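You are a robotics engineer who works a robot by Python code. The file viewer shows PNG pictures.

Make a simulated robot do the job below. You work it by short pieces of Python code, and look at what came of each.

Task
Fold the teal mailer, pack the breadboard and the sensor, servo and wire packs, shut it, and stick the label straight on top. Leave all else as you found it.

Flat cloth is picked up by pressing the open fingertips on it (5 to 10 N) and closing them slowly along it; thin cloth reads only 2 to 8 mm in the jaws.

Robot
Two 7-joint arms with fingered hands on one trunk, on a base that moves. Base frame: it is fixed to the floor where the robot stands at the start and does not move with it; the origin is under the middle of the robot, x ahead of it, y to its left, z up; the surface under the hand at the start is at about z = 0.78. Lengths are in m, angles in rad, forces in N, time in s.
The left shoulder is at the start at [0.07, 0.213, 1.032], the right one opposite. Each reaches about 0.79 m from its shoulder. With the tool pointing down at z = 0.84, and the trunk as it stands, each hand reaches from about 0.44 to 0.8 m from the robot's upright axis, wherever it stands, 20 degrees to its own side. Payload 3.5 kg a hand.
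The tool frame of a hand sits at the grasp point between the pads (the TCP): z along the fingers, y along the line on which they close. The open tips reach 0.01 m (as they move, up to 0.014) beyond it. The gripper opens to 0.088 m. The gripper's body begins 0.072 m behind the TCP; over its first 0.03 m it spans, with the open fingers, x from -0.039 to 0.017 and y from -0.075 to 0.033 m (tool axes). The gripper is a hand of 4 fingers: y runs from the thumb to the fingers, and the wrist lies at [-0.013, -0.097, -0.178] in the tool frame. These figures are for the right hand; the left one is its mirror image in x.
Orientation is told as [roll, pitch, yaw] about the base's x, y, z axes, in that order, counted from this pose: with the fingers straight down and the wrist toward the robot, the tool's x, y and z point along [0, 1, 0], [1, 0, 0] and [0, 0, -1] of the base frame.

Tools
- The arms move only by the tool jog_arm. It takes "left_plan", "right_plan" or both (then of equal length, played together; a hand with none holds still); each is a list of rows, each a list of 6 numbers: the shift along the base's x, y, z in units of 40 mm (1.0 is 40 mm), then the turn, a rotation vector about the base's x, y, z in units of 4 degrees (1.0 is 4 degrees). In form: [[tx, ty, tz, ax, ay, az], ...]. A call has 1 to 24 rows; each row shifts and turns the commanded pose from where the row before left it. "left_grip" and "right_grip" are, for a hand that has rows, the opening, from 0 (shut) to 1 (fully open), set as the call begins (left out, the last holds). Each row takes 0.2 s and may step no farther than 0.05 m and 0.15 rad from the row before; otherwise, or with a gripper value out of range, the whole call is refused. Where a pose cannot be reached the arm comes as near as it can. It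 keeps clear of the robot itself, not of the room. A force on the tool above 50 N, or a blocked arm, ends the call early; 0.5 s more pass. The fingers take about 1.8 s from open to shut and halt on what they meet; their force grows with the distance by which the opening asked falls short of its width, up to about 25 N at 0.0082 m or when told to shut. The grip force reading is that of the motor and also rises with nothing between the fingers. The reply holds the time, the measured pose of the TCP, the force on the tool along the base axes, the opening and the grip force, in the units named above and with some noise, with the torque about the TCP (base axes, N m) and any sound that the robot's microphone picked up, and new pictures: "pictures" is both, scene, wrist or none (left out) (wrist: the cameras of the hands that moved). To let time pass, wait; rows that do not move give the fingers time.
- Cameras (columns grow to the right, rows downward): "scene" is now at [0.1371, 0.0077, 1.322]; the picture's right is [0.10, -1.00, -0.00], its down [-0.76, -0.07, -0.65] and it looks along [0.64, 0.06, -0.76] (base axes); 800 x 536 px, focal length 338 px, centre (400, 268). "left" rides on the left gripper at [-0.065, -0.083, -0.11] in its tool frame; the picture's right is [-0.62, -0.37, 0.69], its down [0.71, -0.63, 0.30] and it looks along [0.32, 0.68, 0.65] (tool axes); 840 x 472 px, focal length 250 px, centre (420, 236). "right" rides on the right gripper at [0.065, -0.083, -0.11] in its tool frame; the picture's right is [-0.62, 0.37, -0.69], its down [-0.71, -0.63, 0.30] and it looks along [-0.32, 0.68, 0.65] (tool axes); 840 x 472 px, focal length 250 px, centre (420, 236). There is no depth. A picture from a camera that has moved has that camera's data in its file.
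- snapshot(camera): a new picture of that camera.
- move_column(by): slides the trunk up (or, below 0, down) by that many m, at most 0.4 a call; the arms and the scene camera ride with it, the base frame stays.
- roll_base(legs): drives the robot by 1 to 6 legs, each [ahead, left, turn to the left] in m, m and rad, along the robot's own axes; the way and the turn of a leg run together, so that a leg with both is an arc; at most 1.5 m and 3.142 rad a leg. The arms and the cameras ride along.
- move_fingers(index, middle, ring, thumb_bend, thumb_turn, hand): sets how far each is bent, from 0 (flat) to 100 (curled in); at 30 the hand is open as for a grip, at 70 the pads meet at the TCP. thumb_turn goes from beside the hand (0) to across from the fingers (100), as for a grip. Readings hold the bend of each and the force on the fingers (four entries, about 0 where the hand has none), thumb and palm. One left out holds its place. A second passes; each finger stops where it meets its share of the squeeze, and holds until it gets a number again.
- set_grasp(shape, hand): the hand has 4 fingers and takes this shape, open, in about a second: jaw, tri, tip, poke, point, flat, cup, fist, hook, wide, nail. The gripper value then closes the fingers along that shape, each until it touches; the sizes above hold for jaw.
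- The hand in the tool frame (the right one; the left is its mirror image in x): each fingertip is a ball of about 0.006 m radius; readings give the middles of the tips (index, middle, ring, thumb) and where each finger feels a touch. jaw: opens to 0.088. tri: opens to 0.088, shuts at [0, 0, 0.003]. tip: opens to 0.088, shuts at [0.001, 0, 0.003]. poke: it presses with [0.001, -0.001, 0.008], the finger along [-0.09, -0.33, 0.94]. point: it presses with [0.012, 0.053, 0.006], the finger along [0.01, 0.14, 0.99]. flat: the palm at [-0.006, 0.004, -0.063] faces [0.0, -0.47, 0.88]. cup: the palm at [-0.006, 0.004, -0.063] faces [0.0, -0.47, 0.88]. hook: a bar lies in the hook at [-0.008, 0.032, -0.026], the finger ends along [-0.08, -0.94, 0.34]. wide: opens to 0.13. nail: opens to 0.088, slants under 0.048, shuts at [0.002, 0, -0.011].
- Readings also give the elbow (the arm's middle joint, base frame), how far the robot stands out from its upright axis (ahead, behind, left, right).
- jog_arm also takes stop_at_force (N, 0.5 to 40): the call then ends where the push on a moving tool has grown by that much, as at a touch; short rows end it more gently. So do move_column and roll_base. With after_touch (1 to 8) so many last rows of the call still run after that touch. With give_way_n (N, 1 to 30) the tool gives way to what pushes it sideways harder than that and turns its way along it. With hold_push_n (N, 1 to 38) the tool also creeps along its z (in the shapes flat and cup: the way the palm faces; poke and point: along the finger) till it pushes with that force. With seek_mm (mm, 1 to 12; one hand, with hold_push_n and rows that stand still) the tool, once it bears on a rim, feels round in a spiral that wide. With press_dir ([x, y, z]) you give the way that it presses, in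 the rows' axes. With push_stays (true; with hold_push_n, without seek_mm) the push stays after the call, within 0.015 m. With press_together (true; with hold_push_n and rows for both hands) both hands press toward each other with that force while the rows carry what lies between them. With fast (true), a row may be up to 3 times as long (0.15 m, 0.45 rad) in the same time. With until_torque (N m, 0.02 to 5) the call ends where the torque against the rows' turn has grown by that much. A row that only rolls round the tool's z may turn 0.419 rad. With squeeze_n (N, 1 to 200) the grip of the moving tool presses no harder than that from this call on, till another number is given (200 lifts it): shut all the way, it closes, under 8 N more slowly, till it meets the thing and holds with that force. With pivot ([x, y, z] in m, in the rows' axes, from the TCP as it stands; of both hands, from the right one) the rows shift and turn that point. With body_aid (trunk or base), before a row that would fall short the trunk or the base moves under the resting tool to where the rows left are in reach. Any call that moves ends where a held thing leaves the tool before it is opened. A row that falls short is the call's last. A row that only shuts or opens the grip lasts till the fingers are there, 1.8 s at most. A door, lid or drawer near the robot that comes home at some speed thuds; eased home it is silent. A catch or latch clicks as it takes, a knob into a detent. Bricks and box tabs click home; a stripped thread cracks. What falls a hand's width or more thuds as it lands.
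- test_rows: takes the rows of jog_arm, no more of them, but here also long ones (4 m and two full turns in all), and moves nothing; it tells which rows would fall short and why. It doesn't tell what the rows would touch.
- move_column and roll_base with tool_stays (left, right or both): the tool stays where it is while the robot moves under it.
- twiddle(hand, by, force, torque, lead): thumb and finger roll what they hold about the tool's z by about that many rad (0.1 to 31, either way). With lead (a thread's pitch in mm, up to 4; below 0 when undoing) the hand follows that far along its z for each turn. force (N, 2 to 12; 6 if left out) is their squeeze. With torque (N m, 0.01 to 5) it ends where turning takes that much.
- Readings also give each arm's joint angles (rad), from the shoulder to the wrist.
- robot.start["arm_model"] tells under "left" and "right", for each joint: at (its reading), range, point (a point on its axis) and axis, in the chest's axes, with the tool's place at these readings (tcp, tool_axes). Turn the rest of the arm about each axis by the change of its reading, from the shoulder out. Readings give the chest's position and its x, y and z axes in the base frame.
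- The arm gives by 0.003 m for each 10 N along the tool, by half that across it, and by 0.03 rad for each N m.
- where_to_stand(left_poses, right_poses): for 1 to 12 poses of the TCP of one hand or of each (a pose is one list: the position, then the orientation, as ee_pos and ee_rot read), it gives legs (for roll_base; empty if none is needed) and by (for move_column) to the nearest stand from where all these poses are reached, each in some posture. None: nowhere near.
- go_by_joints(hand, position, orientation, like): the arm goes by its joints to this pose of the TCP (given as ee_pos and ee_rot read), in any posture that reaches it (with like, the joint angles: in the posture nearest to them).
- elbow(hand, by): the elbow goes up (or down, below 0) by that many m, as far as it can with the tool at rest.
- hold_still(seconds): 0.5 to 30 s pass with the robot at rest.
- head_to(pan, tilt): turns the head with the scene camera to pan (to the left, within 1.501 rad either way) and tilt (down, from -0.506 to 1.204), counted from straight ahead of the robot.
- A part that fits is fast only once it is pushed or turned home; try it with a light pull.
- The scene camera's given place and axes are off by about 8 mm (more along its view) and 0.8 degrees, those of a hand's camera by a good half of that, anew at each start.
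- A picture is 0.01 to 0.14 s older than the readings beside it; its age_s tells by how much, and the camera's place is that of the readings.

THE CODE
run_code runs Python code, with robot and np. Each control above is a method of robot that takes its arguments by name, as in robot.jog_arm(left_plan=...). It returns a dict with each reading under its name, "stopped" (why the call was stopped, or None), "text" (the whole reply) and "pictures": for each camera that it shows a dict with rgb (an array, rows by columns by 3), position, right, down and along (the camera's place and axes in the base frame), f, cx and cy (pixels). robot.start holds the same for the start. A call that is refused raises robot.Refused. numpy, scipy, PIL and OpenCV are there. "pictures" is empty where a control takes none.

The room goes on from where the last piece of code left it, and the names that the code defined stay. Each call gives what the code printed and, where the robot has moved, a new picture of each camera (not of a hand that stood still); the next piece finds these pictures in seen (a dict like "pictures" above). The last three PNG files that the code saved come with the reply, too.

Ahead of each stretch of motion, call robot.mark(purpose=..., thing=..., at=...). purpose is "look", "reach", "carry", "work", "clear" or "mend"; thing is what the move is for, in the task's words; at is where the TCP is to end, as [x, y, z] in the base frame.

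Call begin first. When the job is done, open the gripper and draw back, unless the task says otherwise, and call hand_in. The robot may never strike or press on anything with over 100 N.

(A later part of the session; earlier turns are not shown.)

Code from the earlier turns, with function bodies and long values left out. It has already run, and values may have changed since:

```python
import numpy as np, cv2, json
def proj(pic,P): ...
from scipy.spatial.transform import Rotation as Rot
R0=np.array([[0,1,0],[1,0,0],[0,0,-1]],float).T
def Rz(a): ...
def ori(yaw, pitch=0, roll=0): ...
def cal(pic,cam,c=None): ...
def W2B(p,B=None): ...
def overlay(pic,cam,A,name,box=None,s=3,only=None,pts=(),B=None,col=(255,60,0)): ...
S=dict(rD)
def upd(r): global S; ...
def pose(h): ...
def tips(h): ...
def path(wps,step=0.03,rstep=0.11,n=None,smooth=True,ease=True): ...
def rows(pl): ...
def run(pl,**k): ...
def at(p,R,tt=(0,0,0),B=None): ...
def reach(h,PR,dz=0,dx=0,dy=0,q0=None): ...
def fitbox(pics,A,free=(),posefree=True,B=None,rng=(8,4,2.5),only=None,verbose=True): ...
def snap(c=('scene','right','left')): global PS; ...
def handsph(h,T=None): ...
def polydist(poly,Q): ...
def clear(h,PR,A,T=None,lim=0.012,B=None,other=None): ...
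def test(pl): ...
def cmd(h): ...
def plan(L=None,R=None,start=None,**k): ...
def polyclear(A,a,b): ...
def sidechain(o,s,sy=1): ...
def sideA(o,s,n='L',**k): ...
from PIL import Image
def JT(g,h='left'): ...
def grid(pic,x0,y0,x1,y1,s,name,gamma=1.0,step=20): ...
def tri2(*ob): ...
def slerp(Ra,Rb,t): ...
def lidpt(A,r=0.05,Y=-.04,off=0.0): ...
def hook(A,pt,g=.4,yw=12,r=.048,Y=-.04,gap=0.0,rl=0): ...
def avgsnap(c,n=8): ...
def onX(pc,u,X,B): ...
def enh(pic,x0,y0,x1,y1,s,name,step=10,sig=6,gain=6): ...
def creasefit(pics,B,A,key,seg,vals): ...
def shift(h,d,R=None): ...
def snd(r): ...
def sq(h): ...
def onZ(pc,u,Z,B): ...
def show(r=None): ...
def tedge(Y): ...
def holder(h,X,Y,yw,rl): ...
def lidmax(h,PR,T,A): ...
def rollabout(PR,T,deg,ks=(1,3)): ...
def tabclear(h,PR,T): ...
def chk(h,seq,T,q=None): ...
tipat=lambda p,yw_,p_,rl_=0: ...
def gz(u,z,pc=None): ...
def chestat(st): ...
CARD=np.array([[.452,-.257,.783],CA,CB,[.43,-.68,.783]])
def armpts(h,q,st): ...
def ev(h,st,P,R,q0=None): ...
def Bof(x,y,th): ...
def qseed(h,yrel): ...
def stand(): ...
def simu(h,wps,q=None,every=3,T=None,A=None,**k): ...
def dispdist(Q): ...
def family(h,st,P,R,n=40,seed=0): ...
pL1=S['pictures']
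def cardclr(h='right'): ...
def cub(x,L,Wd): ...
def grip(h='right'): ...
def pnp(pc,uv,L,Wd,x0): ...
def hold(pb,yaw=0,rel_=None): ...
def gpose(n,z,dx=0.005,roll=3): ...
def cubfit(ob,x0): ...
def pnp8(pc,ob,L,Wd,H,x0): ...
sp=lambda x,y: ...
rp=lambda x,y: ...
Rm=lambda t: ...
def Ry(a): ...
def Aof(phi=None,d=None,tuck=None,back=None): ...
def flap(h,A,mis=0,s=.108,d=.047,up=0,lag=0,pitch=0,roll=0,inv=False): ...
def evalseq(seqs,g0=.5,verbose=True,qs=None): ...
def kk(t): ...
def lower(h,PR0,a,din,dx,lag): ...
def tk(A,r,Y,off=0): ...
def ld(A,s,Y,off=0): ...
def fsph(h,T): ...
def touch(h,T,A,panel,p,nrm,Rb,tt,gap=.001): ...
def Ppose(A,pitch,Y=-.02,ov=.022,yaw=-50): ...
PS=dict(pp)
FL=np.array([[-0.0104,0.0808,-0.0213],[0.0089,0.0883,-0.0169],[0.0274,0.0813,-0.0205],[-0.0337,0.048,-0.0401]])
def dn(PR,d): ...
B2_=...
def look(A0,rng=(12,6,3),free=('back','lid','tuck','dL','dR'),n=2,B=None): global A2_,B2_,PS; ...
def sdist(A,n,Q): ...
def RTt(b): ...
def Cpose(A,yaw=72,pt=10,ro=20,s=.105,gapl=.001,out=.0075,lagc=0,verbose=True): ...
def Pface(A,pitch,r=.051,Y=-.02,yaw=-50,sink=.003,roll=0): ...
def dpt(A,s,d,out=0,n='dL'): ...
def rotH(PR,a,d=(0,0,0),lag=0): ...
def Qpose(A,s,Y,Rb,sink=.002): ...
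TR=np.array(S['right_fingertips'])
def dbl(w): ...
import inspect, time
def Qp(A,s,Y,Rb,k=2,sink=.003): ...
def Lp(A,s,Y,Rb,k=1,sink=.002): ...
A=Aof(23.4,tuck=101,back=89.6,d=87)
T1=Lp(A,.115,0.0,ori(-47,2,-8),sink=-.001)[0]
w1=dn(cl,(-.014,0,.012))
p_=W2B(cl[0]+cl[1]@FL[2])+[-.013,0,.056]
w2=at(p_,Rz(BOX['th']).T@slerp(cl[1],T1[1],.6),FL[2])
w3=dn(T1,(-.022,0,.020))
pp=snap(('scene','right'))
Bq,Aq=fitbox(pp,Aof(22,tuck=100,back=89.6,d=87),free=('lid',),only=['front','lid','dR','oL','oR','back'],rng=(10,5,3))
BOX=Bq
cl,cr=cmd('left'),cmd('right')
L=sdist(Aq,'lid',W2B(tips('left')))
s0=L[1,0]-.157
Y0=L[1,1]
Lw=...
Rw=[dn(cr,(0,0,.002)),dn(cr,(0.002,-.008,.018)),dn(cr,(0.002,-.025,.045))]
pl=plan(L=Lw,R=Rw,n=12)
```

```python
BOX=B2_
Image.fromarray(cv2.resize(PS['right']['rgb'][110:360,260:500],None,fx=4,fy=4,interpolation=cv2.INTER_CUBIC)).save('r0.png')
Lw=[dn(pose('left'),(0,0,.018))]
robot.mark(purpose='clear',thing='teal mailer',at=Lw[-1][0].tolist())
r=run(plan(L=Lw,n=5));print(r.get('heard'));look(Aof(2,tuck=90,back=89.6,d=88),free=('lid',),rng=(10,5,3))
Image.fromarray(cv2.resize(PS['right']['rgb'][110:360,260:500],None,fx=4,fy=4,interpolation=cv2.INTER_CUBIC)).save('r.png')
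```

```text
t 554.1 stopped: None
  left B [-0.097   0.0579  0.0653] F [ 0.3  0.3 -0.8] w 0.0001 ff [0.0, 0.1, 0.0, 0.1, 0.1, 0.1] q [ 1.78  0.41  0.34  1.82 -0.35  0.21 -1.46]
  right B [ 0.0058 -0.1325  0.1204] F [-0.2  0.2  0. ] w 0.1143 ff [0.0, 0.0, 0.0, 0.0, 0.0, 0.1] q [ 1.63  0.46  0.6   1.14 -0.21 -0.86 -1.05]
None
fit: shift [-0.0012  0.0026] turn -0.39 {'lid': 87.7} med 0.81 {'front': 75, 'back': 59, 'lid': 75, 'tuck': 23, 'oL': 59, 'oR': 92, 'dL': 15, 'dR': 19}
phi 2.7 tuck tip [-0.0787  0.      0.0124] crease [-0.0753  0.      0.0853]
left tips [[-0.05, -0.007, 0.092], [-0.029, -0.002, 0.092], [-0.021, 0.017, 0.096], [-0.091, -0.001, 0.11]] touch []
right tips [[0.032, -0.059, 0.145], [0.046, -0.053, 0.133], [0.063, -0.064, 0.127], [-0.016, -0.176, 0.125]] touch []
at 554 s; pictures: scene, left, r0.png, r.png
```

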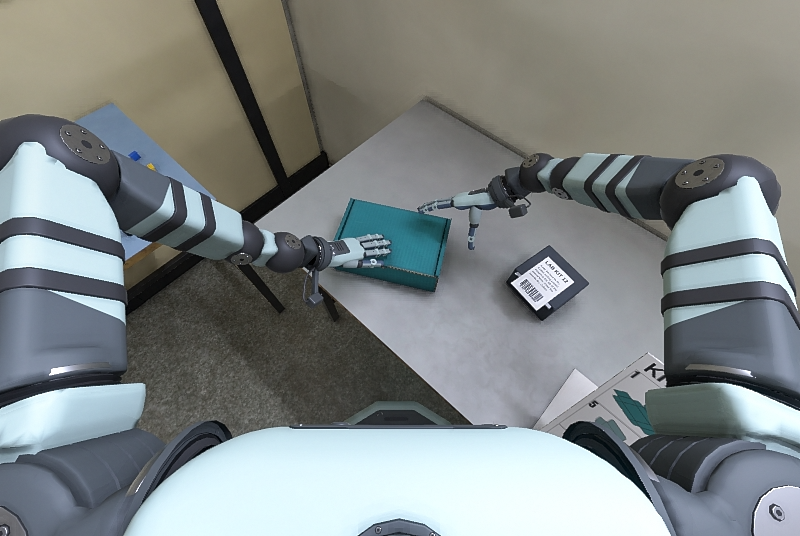

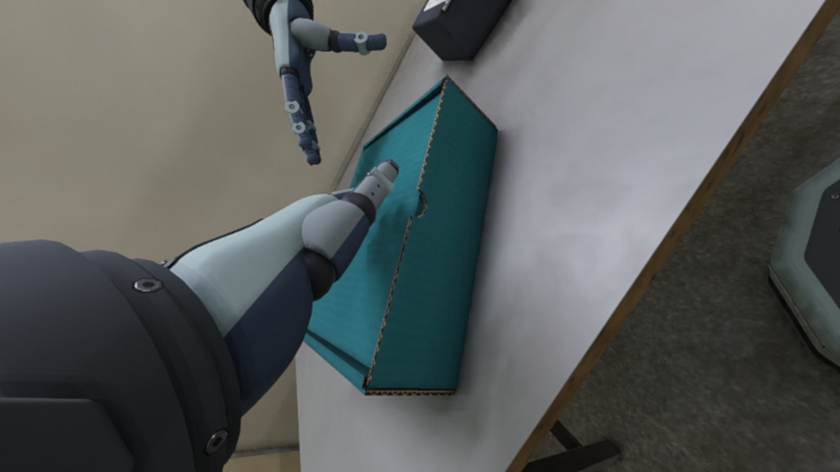

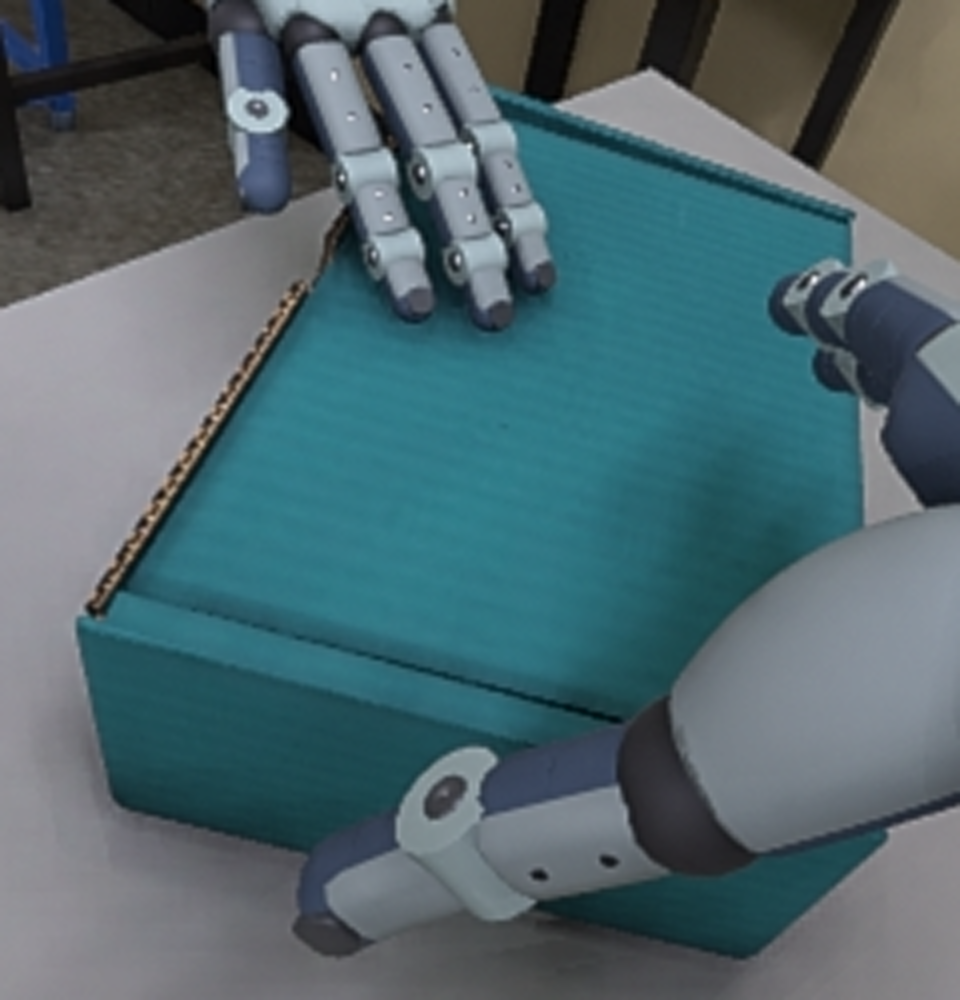

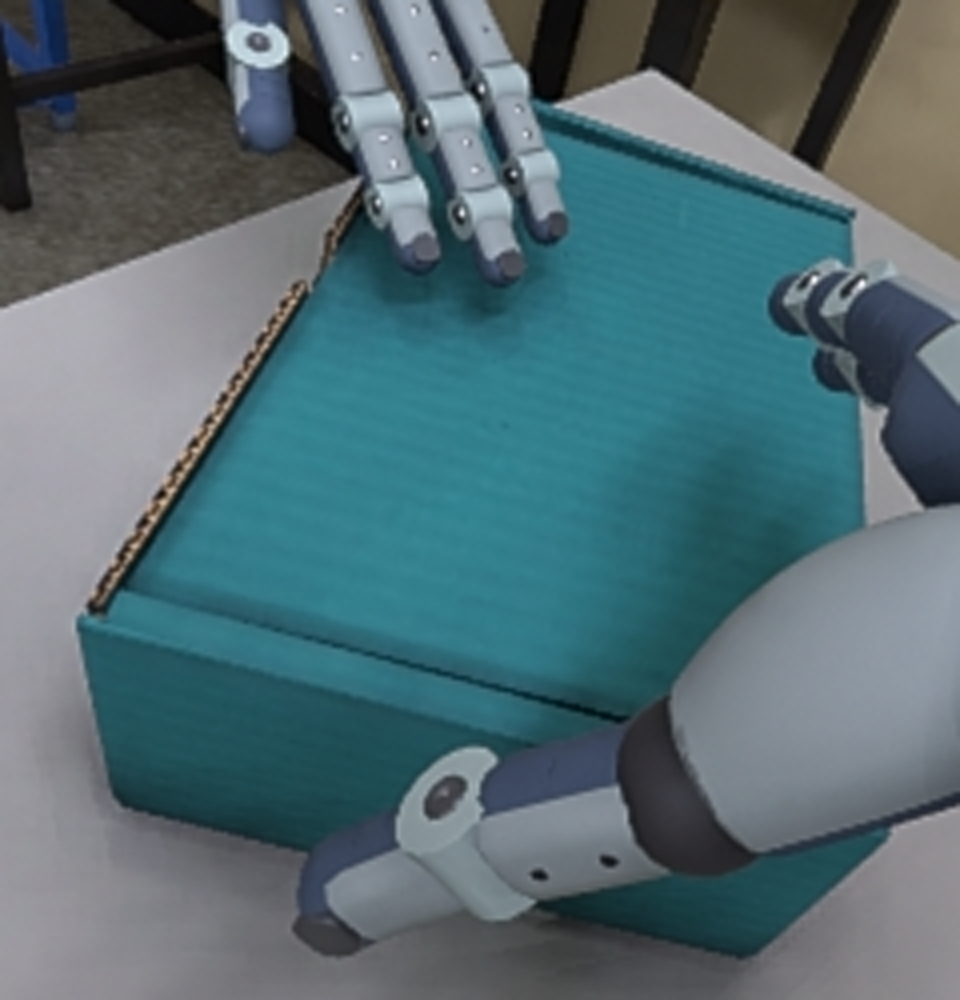

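```python
BOX=dict(o=np.array([0.6185,0.2085,0.7828]),th=np.radians(25.3)); print(B2_,Bq)
BOX=dict(o=(B2_['o']+Bq['o'])/2,th=B2_['th'])
A0_=Aof(-.5,tuck=90,back=89.6,d=88)
Image.fromarray(cv2.resize(pL1['right']['rgb'],None,fx=1.6,fy=1.6,interpolation=cv2.INTER_CUBIC)).save('r.png')
ul=np.array([np.cos(np.radians(-15.9)),np.sin(np.radians(-15.9)),0]);Pk=np.array([0.6775,-0.0995,0.854])+.015*ul
def poses(hA,pitch=62):
    hB='right' if hA=='left' else 'left';sg=1 if hB=='right' else -1
    out=[(hA,Pk,ori(-15.9,pitch)),(hA,Pk-.09*ul+[0,0,.02],ori(-15.9,pitch))]
    out.append((hA,)+at((-.04,0,.105),ori(0,pitch+3)));out.append((hA,)+at((-.09,0,.105),ori(0,pitch+3)))
    T=TR if hB=='right' else FL
    out.append((hB,)+at((.04,0,.085),ori(sg*65,-8),T[1]));out.append((hB,)+at((-.04,0,.085),ori(sg*65,-8),T[1]))
    return out
t0=time.time()
for hA in ['left','right']:
    ps=poses(hA);res=[]
    for x in [.20,.12,.04,-.04]:
        for y in [-.14,-.04,.06]:
            for hd in [0,20,39]:
                for z in [1.244,1.12,1.0]:
                    st=(x,y,hd,z);e=[]
                    for h,P,R in ps:
                        e.append(ev(h,st,P,R))
                        if e[-1][0]<0: break
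                    res.append((min(k[0] for k in e),min(k[1] for k in e),min(k[2] for k in e),st,[round(k[0],2) for k in e]))
    res.sort(key=lambda r:-r[0])
    print(hA,time.time()-t0)
    for r_ in res[:14]: print('  m %.2f card %.2f body %.2f'%r_[:3],r_[3],r_[4])
```

```text
{'o': array([0.6173, 0.2092, 0.7828]), 'th': np.float64(0.4362544902251653)} {'o': array([0.6196, 0.2067, 0.7828]), 'th': np.float64(0.428274558221736)}
left 13.515959024429321
  m 0.21 card 0.14 body 0.02 (0.2, -0.14, 20, 1.244) [np.float64(0.35), np.float64(0.38), np.float64(0.28), np.float64(0.21), np.float64(0.27), np.float64(0.4)]
  m 0.09 card 0.16 body 0.04 (0.12, -0.14, 20, 1.244) [np.float64(0.09), np.float64(0.39), np.float64(0.27), np.float64(0.26), np.float64(0.11), np.float64(0.37)]
  m 0.08 card 0.18 body 0.01 (0.2, -0.14, 39, 1.244) [np.float64(0.08), np.float64(0.48), np.float64(0.37), np.float64(0.27), np.float64(0.58), np.float64(0.58)]
  m 0.08 card 0.16 body 0.07 (0.12, -0.14, 39, 1.12) [np.float64(0.08), np.float64(0.38), np.float64(0.3), np.float64(0.1), np.float64(0.66), np.float64(0.71)]
  m 0.07 card 0.13 body -0.04 (0.2, -0.04, 0, 1.244) [np.float64(0.2), np.float64(0.14), np.float64(0.1), np.float64(0.07), np.float64(0.12), np.float64(0.32)]
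  m 0.06 card 0.18 body 0.14 (0.04, -0.04, 20, 1.0) [np.float64(0.11), np.float64(0.29), np.float64(0.22), np.float64(0.06), np.float64(0.43), np.float64(0.58)]
  m 0.01 card 0.18 body -0.05 (0.2, -0.04, 20, 1.244) [np.float64(0.05), np.float64(0.31), np.float64(0.07), np.float64(0.01), np.float64(0.48), np.float64(0.5)]
  m -0.02 card 0.18 body 0.02 (0.2, -0.04, 20, 1.12) [np.float64(0.33), np.float64(-0.02)]
  m -0.02 card 0.18 body 0.15 (0.04, -0.04, 0, 1.0) [np.float64(0.46), np.float64(0.24), np.float64(-0.02)]
  m -0.04 card 0.18 body 0.11 (0.12, -0.04, 20, 1.0) [np.float64(0.21), np.float64(0.18), np.float64(-0.04)]
  m -0.07 card 0.18 body 0.09 (0.04, -0.04, 0, 1.244) [np.float64(0.06), np.float64(0.11), np.float64(-0.07)]
  m -0.08 card 0.18 body 0.04 (0.2, 0.06, 0, 1.0) [np.float64(0.16), np.float64(-0.08)]
  m -0.08 card 0.18 body 0.05 (0.2, 0.06, 0, 1.244) [np.float64(-0.08)]
  m -0.11 card 0.18 body 0.15 (-0.04, 0.06, 0, 1.0) [np.float64(0.07), np.float64(0.32), np.float64(0.14), np.float64(-0.11)]
right 23.99012064933777
  m 0.29 card 0.13 body 0.14 (-0.04, 0.06, 0, 1.12) [np.float64(0.58), np.float64(0.33), np.float64(0.33), np.float64(0.29), np.float64(0.76), np.float64(0.76)]
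  m 0.26 card 0.12 body 0.15 (-0.04, 0.06, 0, 1.0) [np.float64(0.67), np.float64(0.37), np.float64(0.42), np.float64(0.26), np.float64(0.69), np.float64(0.49)]
  m 0.15 card 0.10 body 0.16 (-0.04, -0.04, 0, 1.0) [np.float64(0.48), np.float64(0.3), np.float64(0.15), np.float64(0.19), np.float64(0.72), np.float64(0.45)]
  m 0.12 card 0.09 body 0.14 (-0.04, 0.06, 20, 1.0) [np.float64(0.49), np.float64(0.16), np.float64(0.22), np.float64(0.12), np.float64(0.24), np.float64(0.43)]
  m 0.12 card 0.14 body 0.03 (0.04, 0.06, 0, 1.244) [np.float64(0.48), np.float64(0.12), np.float64(0.21), np.float64(0.31), np.float64(0.84), np.float64(0.66)]
  m 0.09 card 0.13 body 0.12 (-0.04, 0.06, 20, 1.12) [np.float64(0.48), np.float64(0.09), np.float64(0.27), np.float64(0.29), np.float64(0.23), np.float64(0.43)]
  m 0.05 card 0.12 body 0.08 (0.04, 0.06, 0, 1.12) [np.float64(0.39), np.float64(0.05), np.float64(0.33), np.float64(0.22), np.float64(0.73), np.float64(0.48)]
  m 0.03 card 0.06 body 0.14 (0.04, -0.04, 0, 1.0) [np.float64(0.33), np.float64(0.03), np.float64(0.1), np.float64(0.07), np.float64(0.42), np.float64(0.19)]
  m 0.02 card 0.08 body 0.12 (0.04, 0.06, 0, 1.0) [np.float64(0.4), np.float64(0.1), np.float64(0.13), np.float64(0.02), np.float64(0.46), np.float64(0.39)]
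  m -0.02 card 0.10 body 0.12 (0.04, -0.14, 20, 1.244) [np.float64(0.37), np.float64(-0.02)]
  m -0.03 card 0.11 body -0.05 (0.2, 0.06, 20, 1.244) [np.float64(0.0), np.float64(0.05), np.float64(0.04), np.float64(-0.03)]
  m -0.04 card 0.13 body 0.19 (-0.04, -0.04, 39, 1.244) [np.float64(0.44), np.float64(-0.04)]
  m -0.07 card 0.09 body 0.21 (0.04, -0.04, 39, 1.0) [np.float64(-0.07)]
  m -0.09 card 0.08 body 0.17 (-0.04, -0.04, 20, 1.0) [np.float64(0.39), np.float64(0.09), np.float64(0.5), np.float64(0.4), np.float64(-0.09)]
at 554 s; pictures: r.png
```

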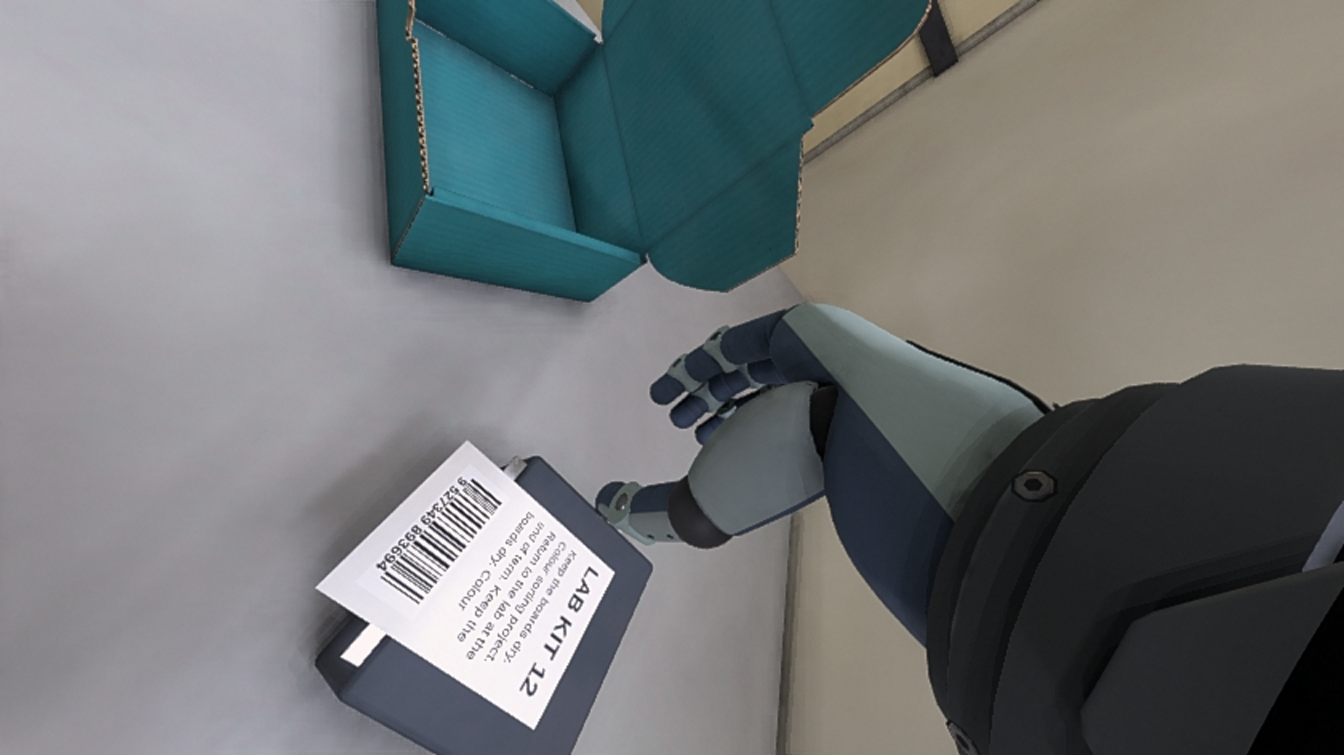

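```python
for hA,xs,ys,hds,zs in [('left',[.20,.16,.12,.08],[-.18,-.14,-.10],[12,20,28,39],[1.244,1.18,1.12,1.05]),('right',[.04,0,-.04,-.08],[0,.06,.12],[-10,0,10],[1.244,1.16,1.08])]:
    ps=poses(hA);res=[]
    for x in xs:
        for y in ys:
            for hd in hds:
                for z in zs:
                    st=(x,y,hd,z);e=[]
                    for h,P,R in ps:
                        e.append(ev(h,st,P,R))
                        if e[-1][0]<0: break
                    res.append((min(k[0] for k in e),min(k[1] for k in e),min(k[2] for k in e),st,[float(round(k[0],2)) for k in e],[float(round(k[2],2)) for k in e]))
    res.sort(key=lambda r:-r[0])
    print(hA)
    for r_ in res[:14]: print('  m %.2f card %.2f body %.2f'%r_[:3],*r_[3:])
def rpy(R): return Rot.from_matrix(R@R0.T).as_euler('xyz').tolist()
print(rpy(pose('left')[1]),S['left_ee_rot'])
for hA in ['left','right']:
    ps=poses(hA);kw={h+'_poses':[list(P)+rpy(R) for hh,P,R in ps if hh==h] for h in ['left','right']}
    r=robot.where_to_stand(**kw);print(hA,r['text'][:400])
```

```text
left
  m 0.31 card 0.15 body 0.05 (0.2, -0.18, 28, 1.244) [0.4, 0.46, 0.37, 0.31, 0.33, 0.42] [0.05, 0.05, 0.07, 0.05, 0.17, 0.18]
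  m 0.25 card 0.15 body 0.08 (0.12, -0.18, 28, 1.18) [0.28, 0.45, 0.33, 0.25, 0.28, 0.44] [0.1, 0.11, 0.11, 0.08, 0.17, 0.17]
  m 0.22 card 0.15 body 0.06 (0.2, -0.18, 39, 1.18) [0.33, 0.48, 0.35, 0.22, 0.52, 0.53] [0.08, 0.08, 0.09, 0.06, 0.17, 0.17]
  m 0.22 card 0.16 body 0.05 (0.16, -0.18, 28, 1.244) [0.22, 0.44, 0.35, 0.34, 0.29, 0.43] [0.05, 0.07, 0.08, 0.06, 0.17, 0.18]
  m 0.21 card 0.14 body 0.02 (0.2, -0.14, 20, 1.244) [0.35, 0.38, 0.28, 0.21, 0.27, 0.4] [0.04, 0.02, 0.05, 0.02, 0.17, 0.18]
  m 0.21 card 0.15 body 0.03 (0.16, -0.14, 20, 1.244) [0.3, 0.44, 0.31, 0.23, 0.21, 0.39] [0.06, 0.04, 0.06, 0.03, 0.16, 0.18]
  m 0.21 card 0.17 body 0.02 (0.2, -0.14, 28, 1.244) [0.3, 0.45, 0.3, 0.21, 0.43, 0.47] [0.03, 0.03, 0.04, 0.02, 0.18, 0.18]
  m 0.21 card 0.14 body 0.11 (0.08, -0.18, 28, 1.12) [0.27, 0.45, 0.29, 0.21, 0.24, 0.44] [0.13, 0.15, 0.14, 0.11, 0.17, 0.17]
  m 0.20 card 0.16 body 0.08 (0.16, -0.18, 39, 1.18) [0.2, 0.48, 0.37, 0.28, 0.53, 0.57] [0.08, 0.1, 0.1, 0.08, 0.18, 0.17]
  m 0.19 card 0.13 body 0.07 (0.16, -0.18, 28, 1.18) [0.42, 0.47, 0.32, 0.19, 0.34, 0.44] [0.1, 0.09, 0.1, 0.07, 0.17, 0.17]
  m 0.18 card 0.18 body 0.03 (0.2, -0.18, 39, 1.244) [0.18, 0.47, 0.39, 0.36, 0.49, 0.5] [0.03, 0.06, 0.07, 0.05, 0.18, 0.18]
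  m 0.17 card 0.15 body 0.10 (0.12, -0.18, 39, 1.12) [0.17, 0.45, 0.34, 0.24, 0.56, 0.63] [0.11, 0.14, 0.13, 0.1, 0.17, 0.16]
  m 0.15 card 0.12 body 0.06 (0.2, -0.18, 28, 1.18) [0.44, 0.41, 0.26, 0.15, 0.36, 0.44] [0.09, 0.07, 0.09, 0.06, 0.17, 0.17]
  m 0.15 card 0.14 body 0.09 (0.16, -0.18, 39, 1.12) [0.29, 0.48, 0.33, 0.15, 0.56, 0.6] [0.12, 0.12, 0.12, 0.09, 0.17, 0.16]
right
  m 0.36 card 0.14 body 0.16 (-0.04, 0.12, -10, 1.08) [0.49, 0.53, 0.36, 0.4, 0.71, 0.56] [0.18, 0.19, 0.16, 0.16, 0.19, 0.17]
  m 0.36 card 0.14 body 0.11 (0, 0.12, -10, 1.16) [0.47, 0.37, 0.36, 0.41, 0.83, 0.53] [0.16, 0.17, 0.12, 0.11, 0.2, 0.19]
  m 0.36 card 0.14 body 0.16 (-0.08, 0.12, 0, 1.08) [0.67, 0.55, 0.48, 0.36, 0.6, 0.65] [0.19, 0.2, 0.18, 0.18, 0.18, 0.16]
  m 0.35 card 0.13 body 0.14 (0, 0.12, -10, 1.08) [0.57, 0.35, 0.42, 0.43, 0.61, 0.47] [0.19, 0.18, 0.16, 0.14, 0.18, 0.17]
  m 0.34 card 0.14 body 0.16 (-0.08, 0.06, 0, 1.08) [0.54, 0.48, 0.34, 0.37, 0.69, 0.76] [0.18, 0.19, 0.16, 0.17, 0.19, 0.17]
  m 0.34 card 0.13 body 0.16 (-0.04, 0.12, 0, 1.08) [0.75, 0.37, 0.34, 0.4, 0.66, 0.7] [0.2, 0.19, 0.18, 0.16, 0.17, 0.16]
  m 0.32 card 0.14 body 0.13 (-0.04, 0.12, 0, 1.16) [0.64, 0.39, 0.32, 0.36, 0.65, 0.68] [0.17, 0.19, 0.15, 0.13, 0.19, 0.18]
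  m 0.32 card 0.14 body 0.16 (-0.08, 0.12, 10, 1.08) [0.81, 0.4, 0.33, 0.37, 0.32, 0.46] [0.22, 0.21, 0.19, 0.18, 0.17, 0.16]
  m 0.29 card 0.13 body 0.16 (-0.04, 0.06, 0, 1.08) [0.63, 0.33, 0.37, 0.29, 0.76, 0.66] [0.19, 0.19, 0.17, 0.16, 0.18, 0.17]
  m 0.29 card 0.15 body 0.15 (-0.08, 0.12, -10, 1.08) [0.29, 0.54, 0.29, 0.42, 0.83, 0.65] [0.15, 0.19, 0.15, 0.17, 0.19, 0.18]
  m 0.28 card 0.14 body 0.12 (-0.04, 0.06, 0, 1.16) [0.51, 0.36, 0.28, 0.28, 0.75, 0.8] [0.16, 0.18, 0.13, 0.12, 0.2, 0.19]
  m 0.27 card 0.15 body 0.04 (0.04, 0.12, -10, 1.244) [0.36, 0.3, 0.27, 0.38, 0.81, 0.52] [0.12, 0.15, 0.06, 0.04, 0.22, 0.21]
  m 0.26 card 0.15 body 0.12 (-0.04, 0.12, -10, 1.16) [0.26, 0.48, 0.26, 0.39, 0.88, 0.71] [0.13, 0.17, 0.12, 0.12, 0.2, 0.19]
  m 0.26 card 0.15 body 0.15 (-0.08, 0.12, 10, 1.16) [0.71, 0.42, 0.29, 0.33, 0.26, 0.45] [0.19, 0.2, 0.17, 0.15, 0.17, 0.18]
[0.032999999999999974, -0.12299999999999978, -0.36] [0.033, -0.123, -0.36]
left legs: []
by: -0.1
right legs: [[0.075, 0.15, 0.0], [0.0, 0.0, -0.524]]
by: 0.0
at 554 s; pictures: scene
```

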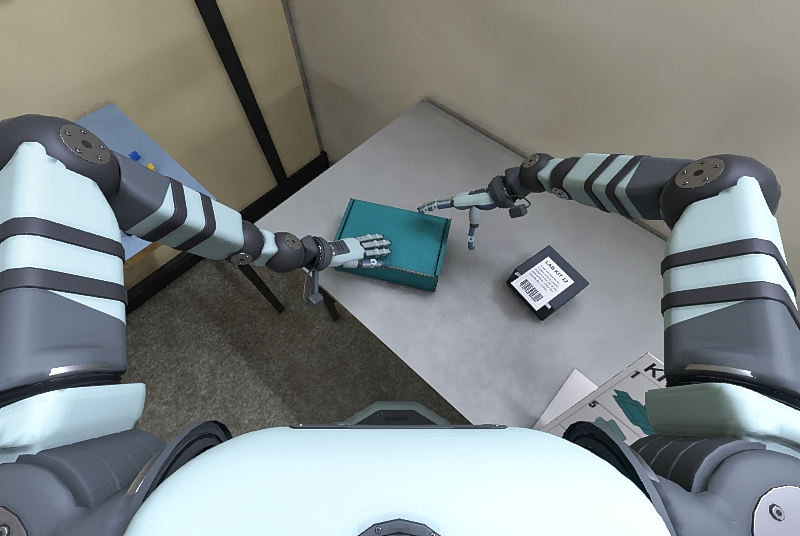

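```python
def virt(PR,st):
    s0=stand();Rr=Rz(np.radians(s0[2]-st[2]))
    return (np.array([s0[0],s0[1],s0[3]])+Rr@(PR[0]-np.array([st[0],st[1],st[3]])),Rr@PR[1])
def seqL(pitch=60,pp=70):
    Rk=ori(-15.9,pitch)
    return [(Pk-.10*ul+[0,.08,.06],ori(-15.9,pitch-15)),(Pk-.05*ul,Rk),(Pk,Rk),(Pk-.085*ul+[0,0,.02],Rk),(np.array([.56,.04,.95]),ori(5,pitch+4)),at((-.04,0,.14),ori(0,pp)),at((-.04,0,.105),ori(0,pp)),at((-.10,0,.105),ori(0,pp)),at((-.13,.05,.15),ori(0,pp-25))]
def seqR():
    return [at((.04,-.06,.22),ori(65,-8,10),TR[1]),at((.05,0,.10),ori(65,-4,0),TR[1]),at((.05,0,.085),ori(65,-4,0),TR[1]),at((-.05,0,.085),ori(65,-4,0),TR[1])]
def vtest(h,seq,st):
    pl=path([pose(h)]+[virt(x,st) for x in seq],n=24,ease=False,smooth=False)
    r=robot.test_rows(**{h+'_plan':rows(pl)});return 'ok' if 'every row' in r['text'] else r['text'][:600]
for st in [(.185,-.185,28,1.244),(.14,-.185,29,1.18),(.2024,-.1374,38.8,1.144),(.16,-.19,30,1.21)]:
    print(st);print(' L',vtest('left',seqL(),st));print(' R',vtest('right',seqR(),st))
    q=None;out=[]
    for P,R in seqL():
        m,dc,b,q=ev('left',st,P,R,q);Q,Rr=armpts('left',q,st);N,C,Rh=handsph('left',JT(.3,'left'));Qh=P+C@R.T
        out.append('m%.2f b%.2f zarm%.3f zh%.3f'%(m,b,(Q[:,2]-Rr).min(),(Qh[:,2]-Rh).min()))
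    print('  ',out)
```

```text
(0.185, -0.185, 28, 1.244)
 L ok
 R ok
   ['m0.48 b0.14 zarm0.924 zh0.891', 'm0.48 b0.06 zarm0.817 zh0.817', 'm0.43 b0.05 zarm0.817 zh0.817', 'm0.50 b0.06 zarm0.837 zh0.837', 'm0.20 b0.05 zarm0.899 zh0.901', 'm0.36 b0.08 zarm0.851 zh0.853', 'm0.40 b0.07 zarm0.816 zh0.818', 'm0.35 b0.05 zarm0.816 zh0.818', 'm0.23 b0.09 zarm0.942 zh0.910']
(0.14, -0.185, 29, 1.18)
 L left hand would fall short: row 9 (row 9: the arm would meet the other arm; short by 0.015 m and 0.0 rad; another posture of the arm reaches the last pose; with body_aid the robot looks for a place from which the rows are in reach)
left fingertips at the last pose, as now bent (base frame): [[0.511, 0.314, 1.066], [0.508, 0.334, 1.072], [0.491, 0.344, 1.069], [0.495, 0.272, 1.059]]
 R ok
   ['m0.50 b0.18 zarm0.924 zh0.891', 'm0.46 b0.11 zarm0.817 zh0.817', 'm0.40 b0.09 zarm0.817 zh0.817', 'm0.50 b0.11 zarm0.837 zh0.837', 'm0.18 b0.08 zarm0.890 zh0.901', 'm0.30 b0.10 zarm0.851 zh0.853', 'm0.36 b0.09 zarm0.816 zh0.818', 'm0.23 b0.07 zarm0.816 zh0.818', 'm0.16 b0.11 zarm0.922 zh0.910']
(0.2024, -0.1374, 38.8, 1.144)
 L left hand would fall short: row 23, 24 (row 23: joint 5, 7 at its end (1 is at the shoulder); short by 0.024 m and 0.157 rad; another posture of the arm reaches the last pose; with body_aid the robot looks for a place from which the rows are in reach)
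left fingertips at the last pose, as now bent (base frame): [[0.521, 0.207, 1.102], [0.522, 0.227, 1.108], [0.506, 0.241, 1.106], [0.498, 0.168, 1.095]]
 R ok
   ['m0.42 b0.12 zarm0.924 zh0.891', 'm0.44 b0.08 zarm0.817 zh0.817', 'm0.34 b0.07 zarm0.817 zh0.817', 'm0.44 b0.07 zarm0.837 zh0.837', 'm-0.22 b0.05 zarm0.845 zh0.901', 'm0.08 b0.07 zarm0.829 zh0.853', 'm0.15 b0.06 zarm0.816 zh0.818', 'm0.01 b0.02 zarm0.814 zh0.818', 'm-0.84 b0.04 zarm0.831 zh0.910']
(0.16, -0.19, 30, 1.21)
 L ok
 R ok
   ['m0.49 b0.17 zarm0.924 zh0.891', 'm0.46 b0.09 zarm0.817 zh0.817', 'm0.40 b0.07 zarm0.817 zh0.817', 'm0.50 b0.09 zarm0.837 zh0.837', 'm0.21 b0.07 zarm0.899 zh0.901', 'm0.34 b0.09 zarm0.851 zh0.853', 'm0.40 b0.08 zarm0.816 zh0.818', 'm0.29 b0.06 zarm0.816 zh0.818', 'm0.23 b0.10 zarm0.942 zh0.910']
at 554 s; pictures: scene
```

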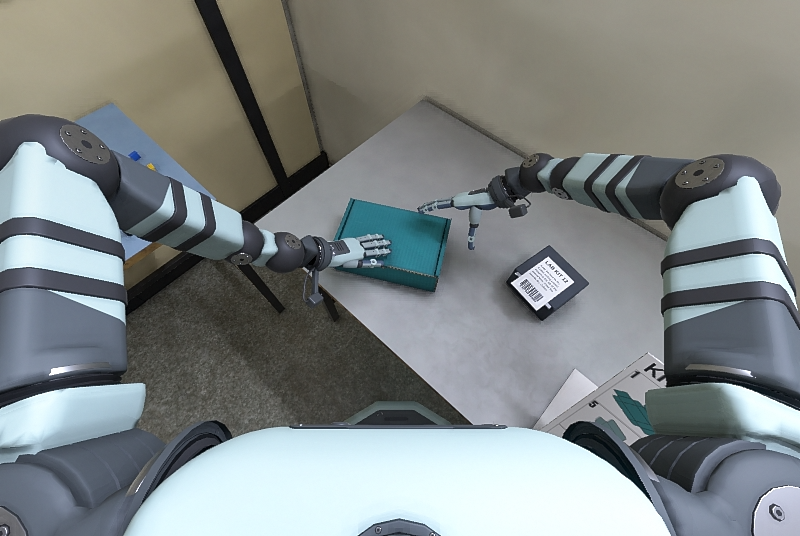

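```python
stN=(.178,-.185,28,1.244)
FR=FL*[-1,1,1]
Rwait=at((.075,-.05,.235),ori(66,-6,8),TR[1])
La=(np.array([.535,.06,.955]),ori(-15,32));Lb=virt(La,stN)
print(Lb[0].round(3),W2B(Lb[0]).round(3),reach('left',Lb)[0],reach('right',Rwait)[0],ev('right',stN,*Rwait)[:3])
def hh_dist(PL,TL,PR_,TR_):
    N,C,Rr=handsph('left',TL);N2,C2,R2=handsph('right',TR_);Q=PL[0]+C@PL[1].T;Q2=PR_[0]+C2@PR_[1].T
    D=np.linalg.norm(Q[:,None]-Q2[None],axis=2)-Rr[:,None]-R2[None];i,j=np.unravel_index(D.argmin(),D.shape);return '%s-%s %.3f'%(N[i],N2[j],D.min())
print(hh_dist(Lb,FL,Rwait,TR),hh_dist(La,FL,Rwait,TR))
qr=ev('right',stN,*Rwait)[3];QR=armpts('right',qr,stN)
for PR in [La]+seqL():
    N,C,Rr=handsph('left',JT(.3,'left'));Q=PR[0]+C@PR[1].T
    print(PR[0].round(3),hh_dist(PR,JT(.3,'left'),Rwait,FR),'to right arm %.3f'%(np.linalg.norm(Q[:,None]-QR[0][None],axis=2)-Rr[:,None]-QR[1][None]).min(),'card %.3f'%(polydist(CARD,Q)-Rr).min(),'disp %.3f'%(dispdist(Q)-Rr).min(),clear('left',PR,A0_,T=JT(.0,'left')))
Lw=[dn(pose('left'),(-.003,-.003,.03)),Lb];Rw=[Rwait]
pl=plan(L=Lw,R=Rw);test(pl)
for x in path([pose('left')]+Lw,n=8): print(clear('left',x,A0_,T=FL),end=' | ')
x,y,hd=S['robot x, y, heading'];s0=stand()
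d=Rz(-hd)@np.array([stN[0]-s0[0],stN[1]-s0[1],0]);print('\nleg',d,np.radians(stN[2])-hd)
```

```text
[0.507 0.17  0.954] [-0.118  0.012  0.171] 0.30 0.78 (np.float64(0.4199885529859803), np.float64(0.20881834308881964), np.float64(0.17092914929999375))
tip1-tip0 0.105 tip1-tip3 0.075
[0.535 0.06  0.955] f2-tip3 0.131 to right arm 0.183 card 0.307 disp 0.195 
[0.596 0.004 0.914] f2-thb 0.143 to right arm 0.179 card 0.238 disp 0.109 
[ 0.644 -0.09   0.854] f2-thb 0.224 to right arm 0.241 card 0.126 disp 0.019 
[ 0.692 -0.104  0.854] f2-thb 0.220 to right arm 0.235 card 0.120 disp -0.006 
[ 0.61  -0.08   0.874] f2-thb 0.215 to right arm 0.233 card 0.140 disp 0.059 
[0.56 0.04 0.95] f2-tip3 0.145 to right arm 0.186 card 0.222 disp 0.172 
[0.582 0.191 0.923] tip0-tip0 0.117 to right arm 0.226 card 0.313 disp 0.223 
[0.582 0.191 0.888] f0-tip0 0.137 to right arm 0.251 card 0.311 disp 0.222 thb/front:7 tip3/front:8 thb/tuck:8 thb/lid:8 tip3/tuck:9 tip3/lid:9
[0.528 0.166 0.888] f0-tip3 0.180 to right arm 0.274 card 0.289 disp 0.258 
[0.479 0.198 0.933] f0-tip3 0.187 to right arm 0.283 card 0.350 disp 0.320 
7 rows: ok
tip1/lid:10 |  |  |  |  |  |  |  |  | 
leg [-0.0481 -0.0213  0.    ] -0.18930780944158776
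at 554 s; pictures: scene
```

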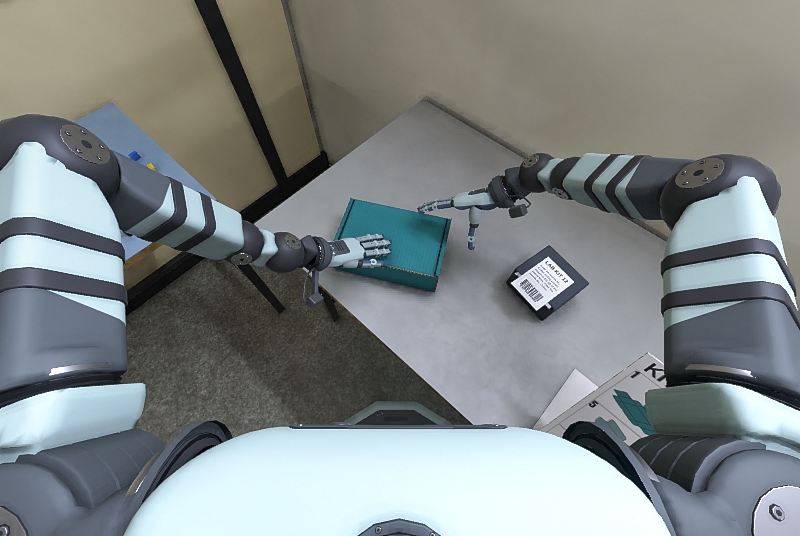

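```python
robot.mark(purpose='clear',thing='teal mailer',at=Lb[0].tolist())
r=run(pl)
if not r['stopped']:
    robot.mark(purpose='reach',thing='label',at=La[0].tolist())
    r=upd(robot.roll_base(legs=[[-0.046,-0.026,-0.189]],tool_stays='right'));show(r);print(r['text'][:300]);print(stand(),cardclr())
```

```text
t 556.8 stopped: None
  left B [-0.1176  0.0121  0.1737] F [-1.  -0.4 -1.5] w 0.0001 ff [0.0, 0.0, 0.0, 0.0, 0.1, 0.1] q [ 1.67  0.67  0.44  2.24 -0.87  0.6  -1.94]
  right B [ 0.0302 -0.1285  0.2312] F [0.4 0.1 0.5] w 0.1143 ff [0.0, 0.1, 0.0, 0.1, 0.0, 0.1] q [ 2.17  0.39  0.46  1.59  0.08 -0.46 -1.01]
t 559.1 stopped: None
  left B [-0.138  -0.0986  0.1731] F [-0.2 -0.4  0.2] w 0.0001 ff [0.0, 0.0, 0.0, 0.0, 0.0, 0.0] q [ 1.67  0.67  0.44  2.24 -0.87  0.6  -1.95]
  right B [ 0.0326 -0.1268  0.2295] F [-0.2 -0.8  1. ] w 0.1143 ff [0.1, 0.0, 0.0, 0.0, 0.1, 0.1] q [ 1.92 -0.    0.58  1.    0.05 -0.74 -0.95]
time_s: 559.1
left_ee_pos: [0.535, 0.0603, 0.9559]
left_ee_rot: [-0.001, -0.557, -0.261]
left_contact_force: [0.0, -0.4, 0.2]
left_moment: [0.0, 0.0, 0.0]
left_width: 0.0001
left_finger_force: 0.0
left_shape: flat
left_bend: [0.0, 0.0, 0.0, 32.0, 0.0]
left_finger forces: [0.0, 0.0, 0.0, 0.0, 0.0, 0.
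(0.1792, -0.1824, np.float64(28.07493196141034), 1.2423) 0.214
at 559 s; pictures: scene, right, left
```

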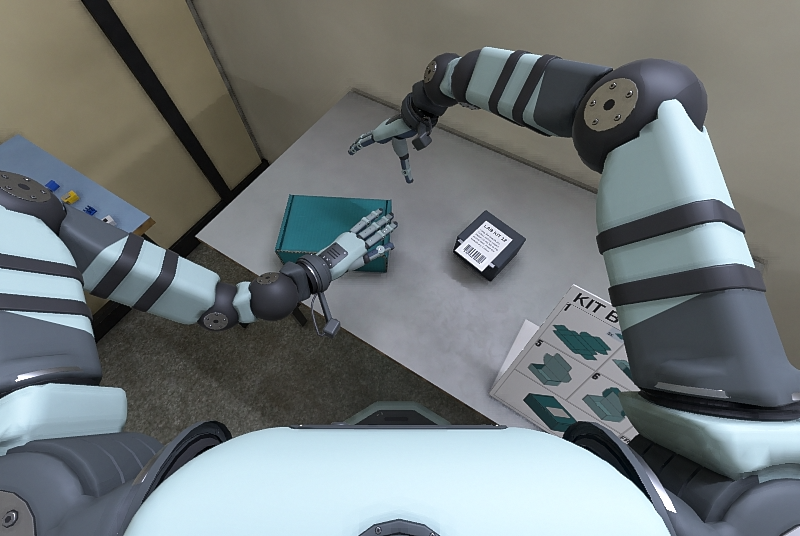

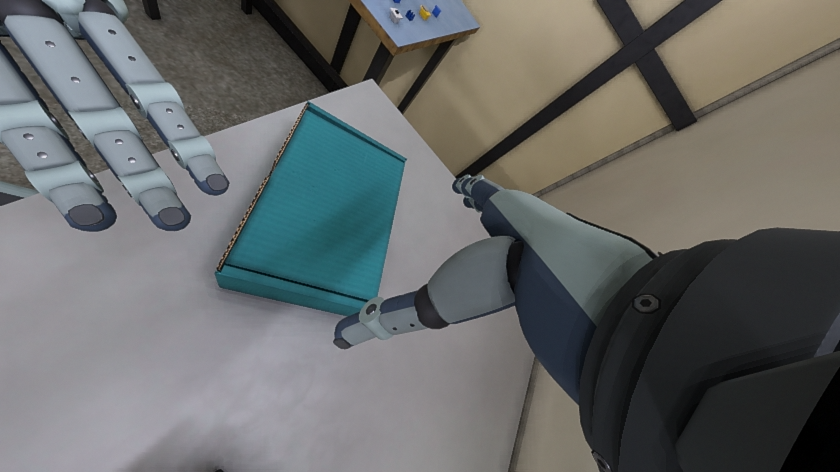

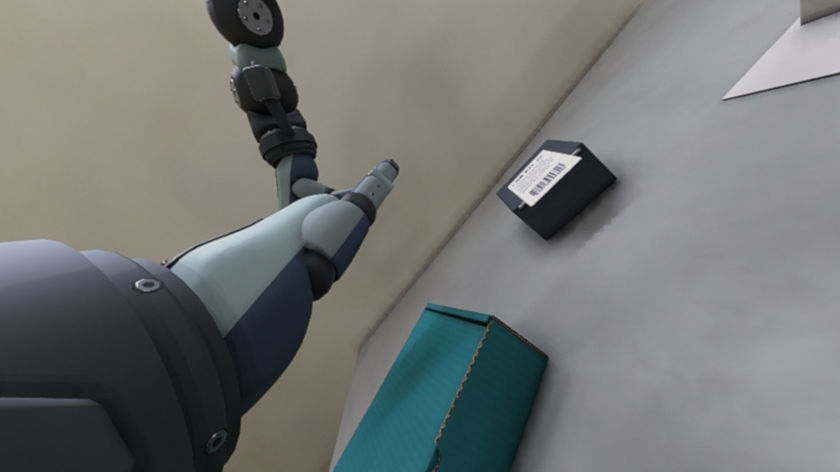

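```python
r=upd(robot.set_grasp(shape='tri',hand='left'));print(r['left_fingertips'],r['left_width'])
PSa={c:avgsnap(c,4) for c in ['scene','left','right']}
LC=np.array([[0.802,-0.095,.854],[0.778,-0.168,.854],[0.665,-0.136,.854],[0.690,-0.063,.854]])
overlay(PSa['scene'],'scene',None,'s.png',box=(440,200,540,290),s=10,pts=LC)
overlay(PSa['left'],'left',None,'l.png',box=(485,125,630,250),s=7,pts=LC)
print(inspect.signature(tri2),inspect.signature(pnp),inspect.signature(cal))
for c in ['scene','left']: print([proj(cal(PSa[c],c),p).round(1) for p in LC])
```

```text
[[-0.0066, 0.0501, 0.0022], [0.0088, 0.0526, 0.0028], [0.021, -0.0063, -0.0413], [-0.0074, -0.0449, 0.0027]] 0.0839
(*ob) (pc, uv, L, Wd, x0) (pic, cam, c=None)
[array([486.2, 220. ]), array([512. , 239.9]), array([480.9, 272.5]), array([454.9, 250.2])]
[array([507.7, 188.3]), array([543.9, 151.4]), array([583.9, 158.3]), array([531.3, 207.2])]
at 560 s; pictures: scene, left, s.png, l.png
```

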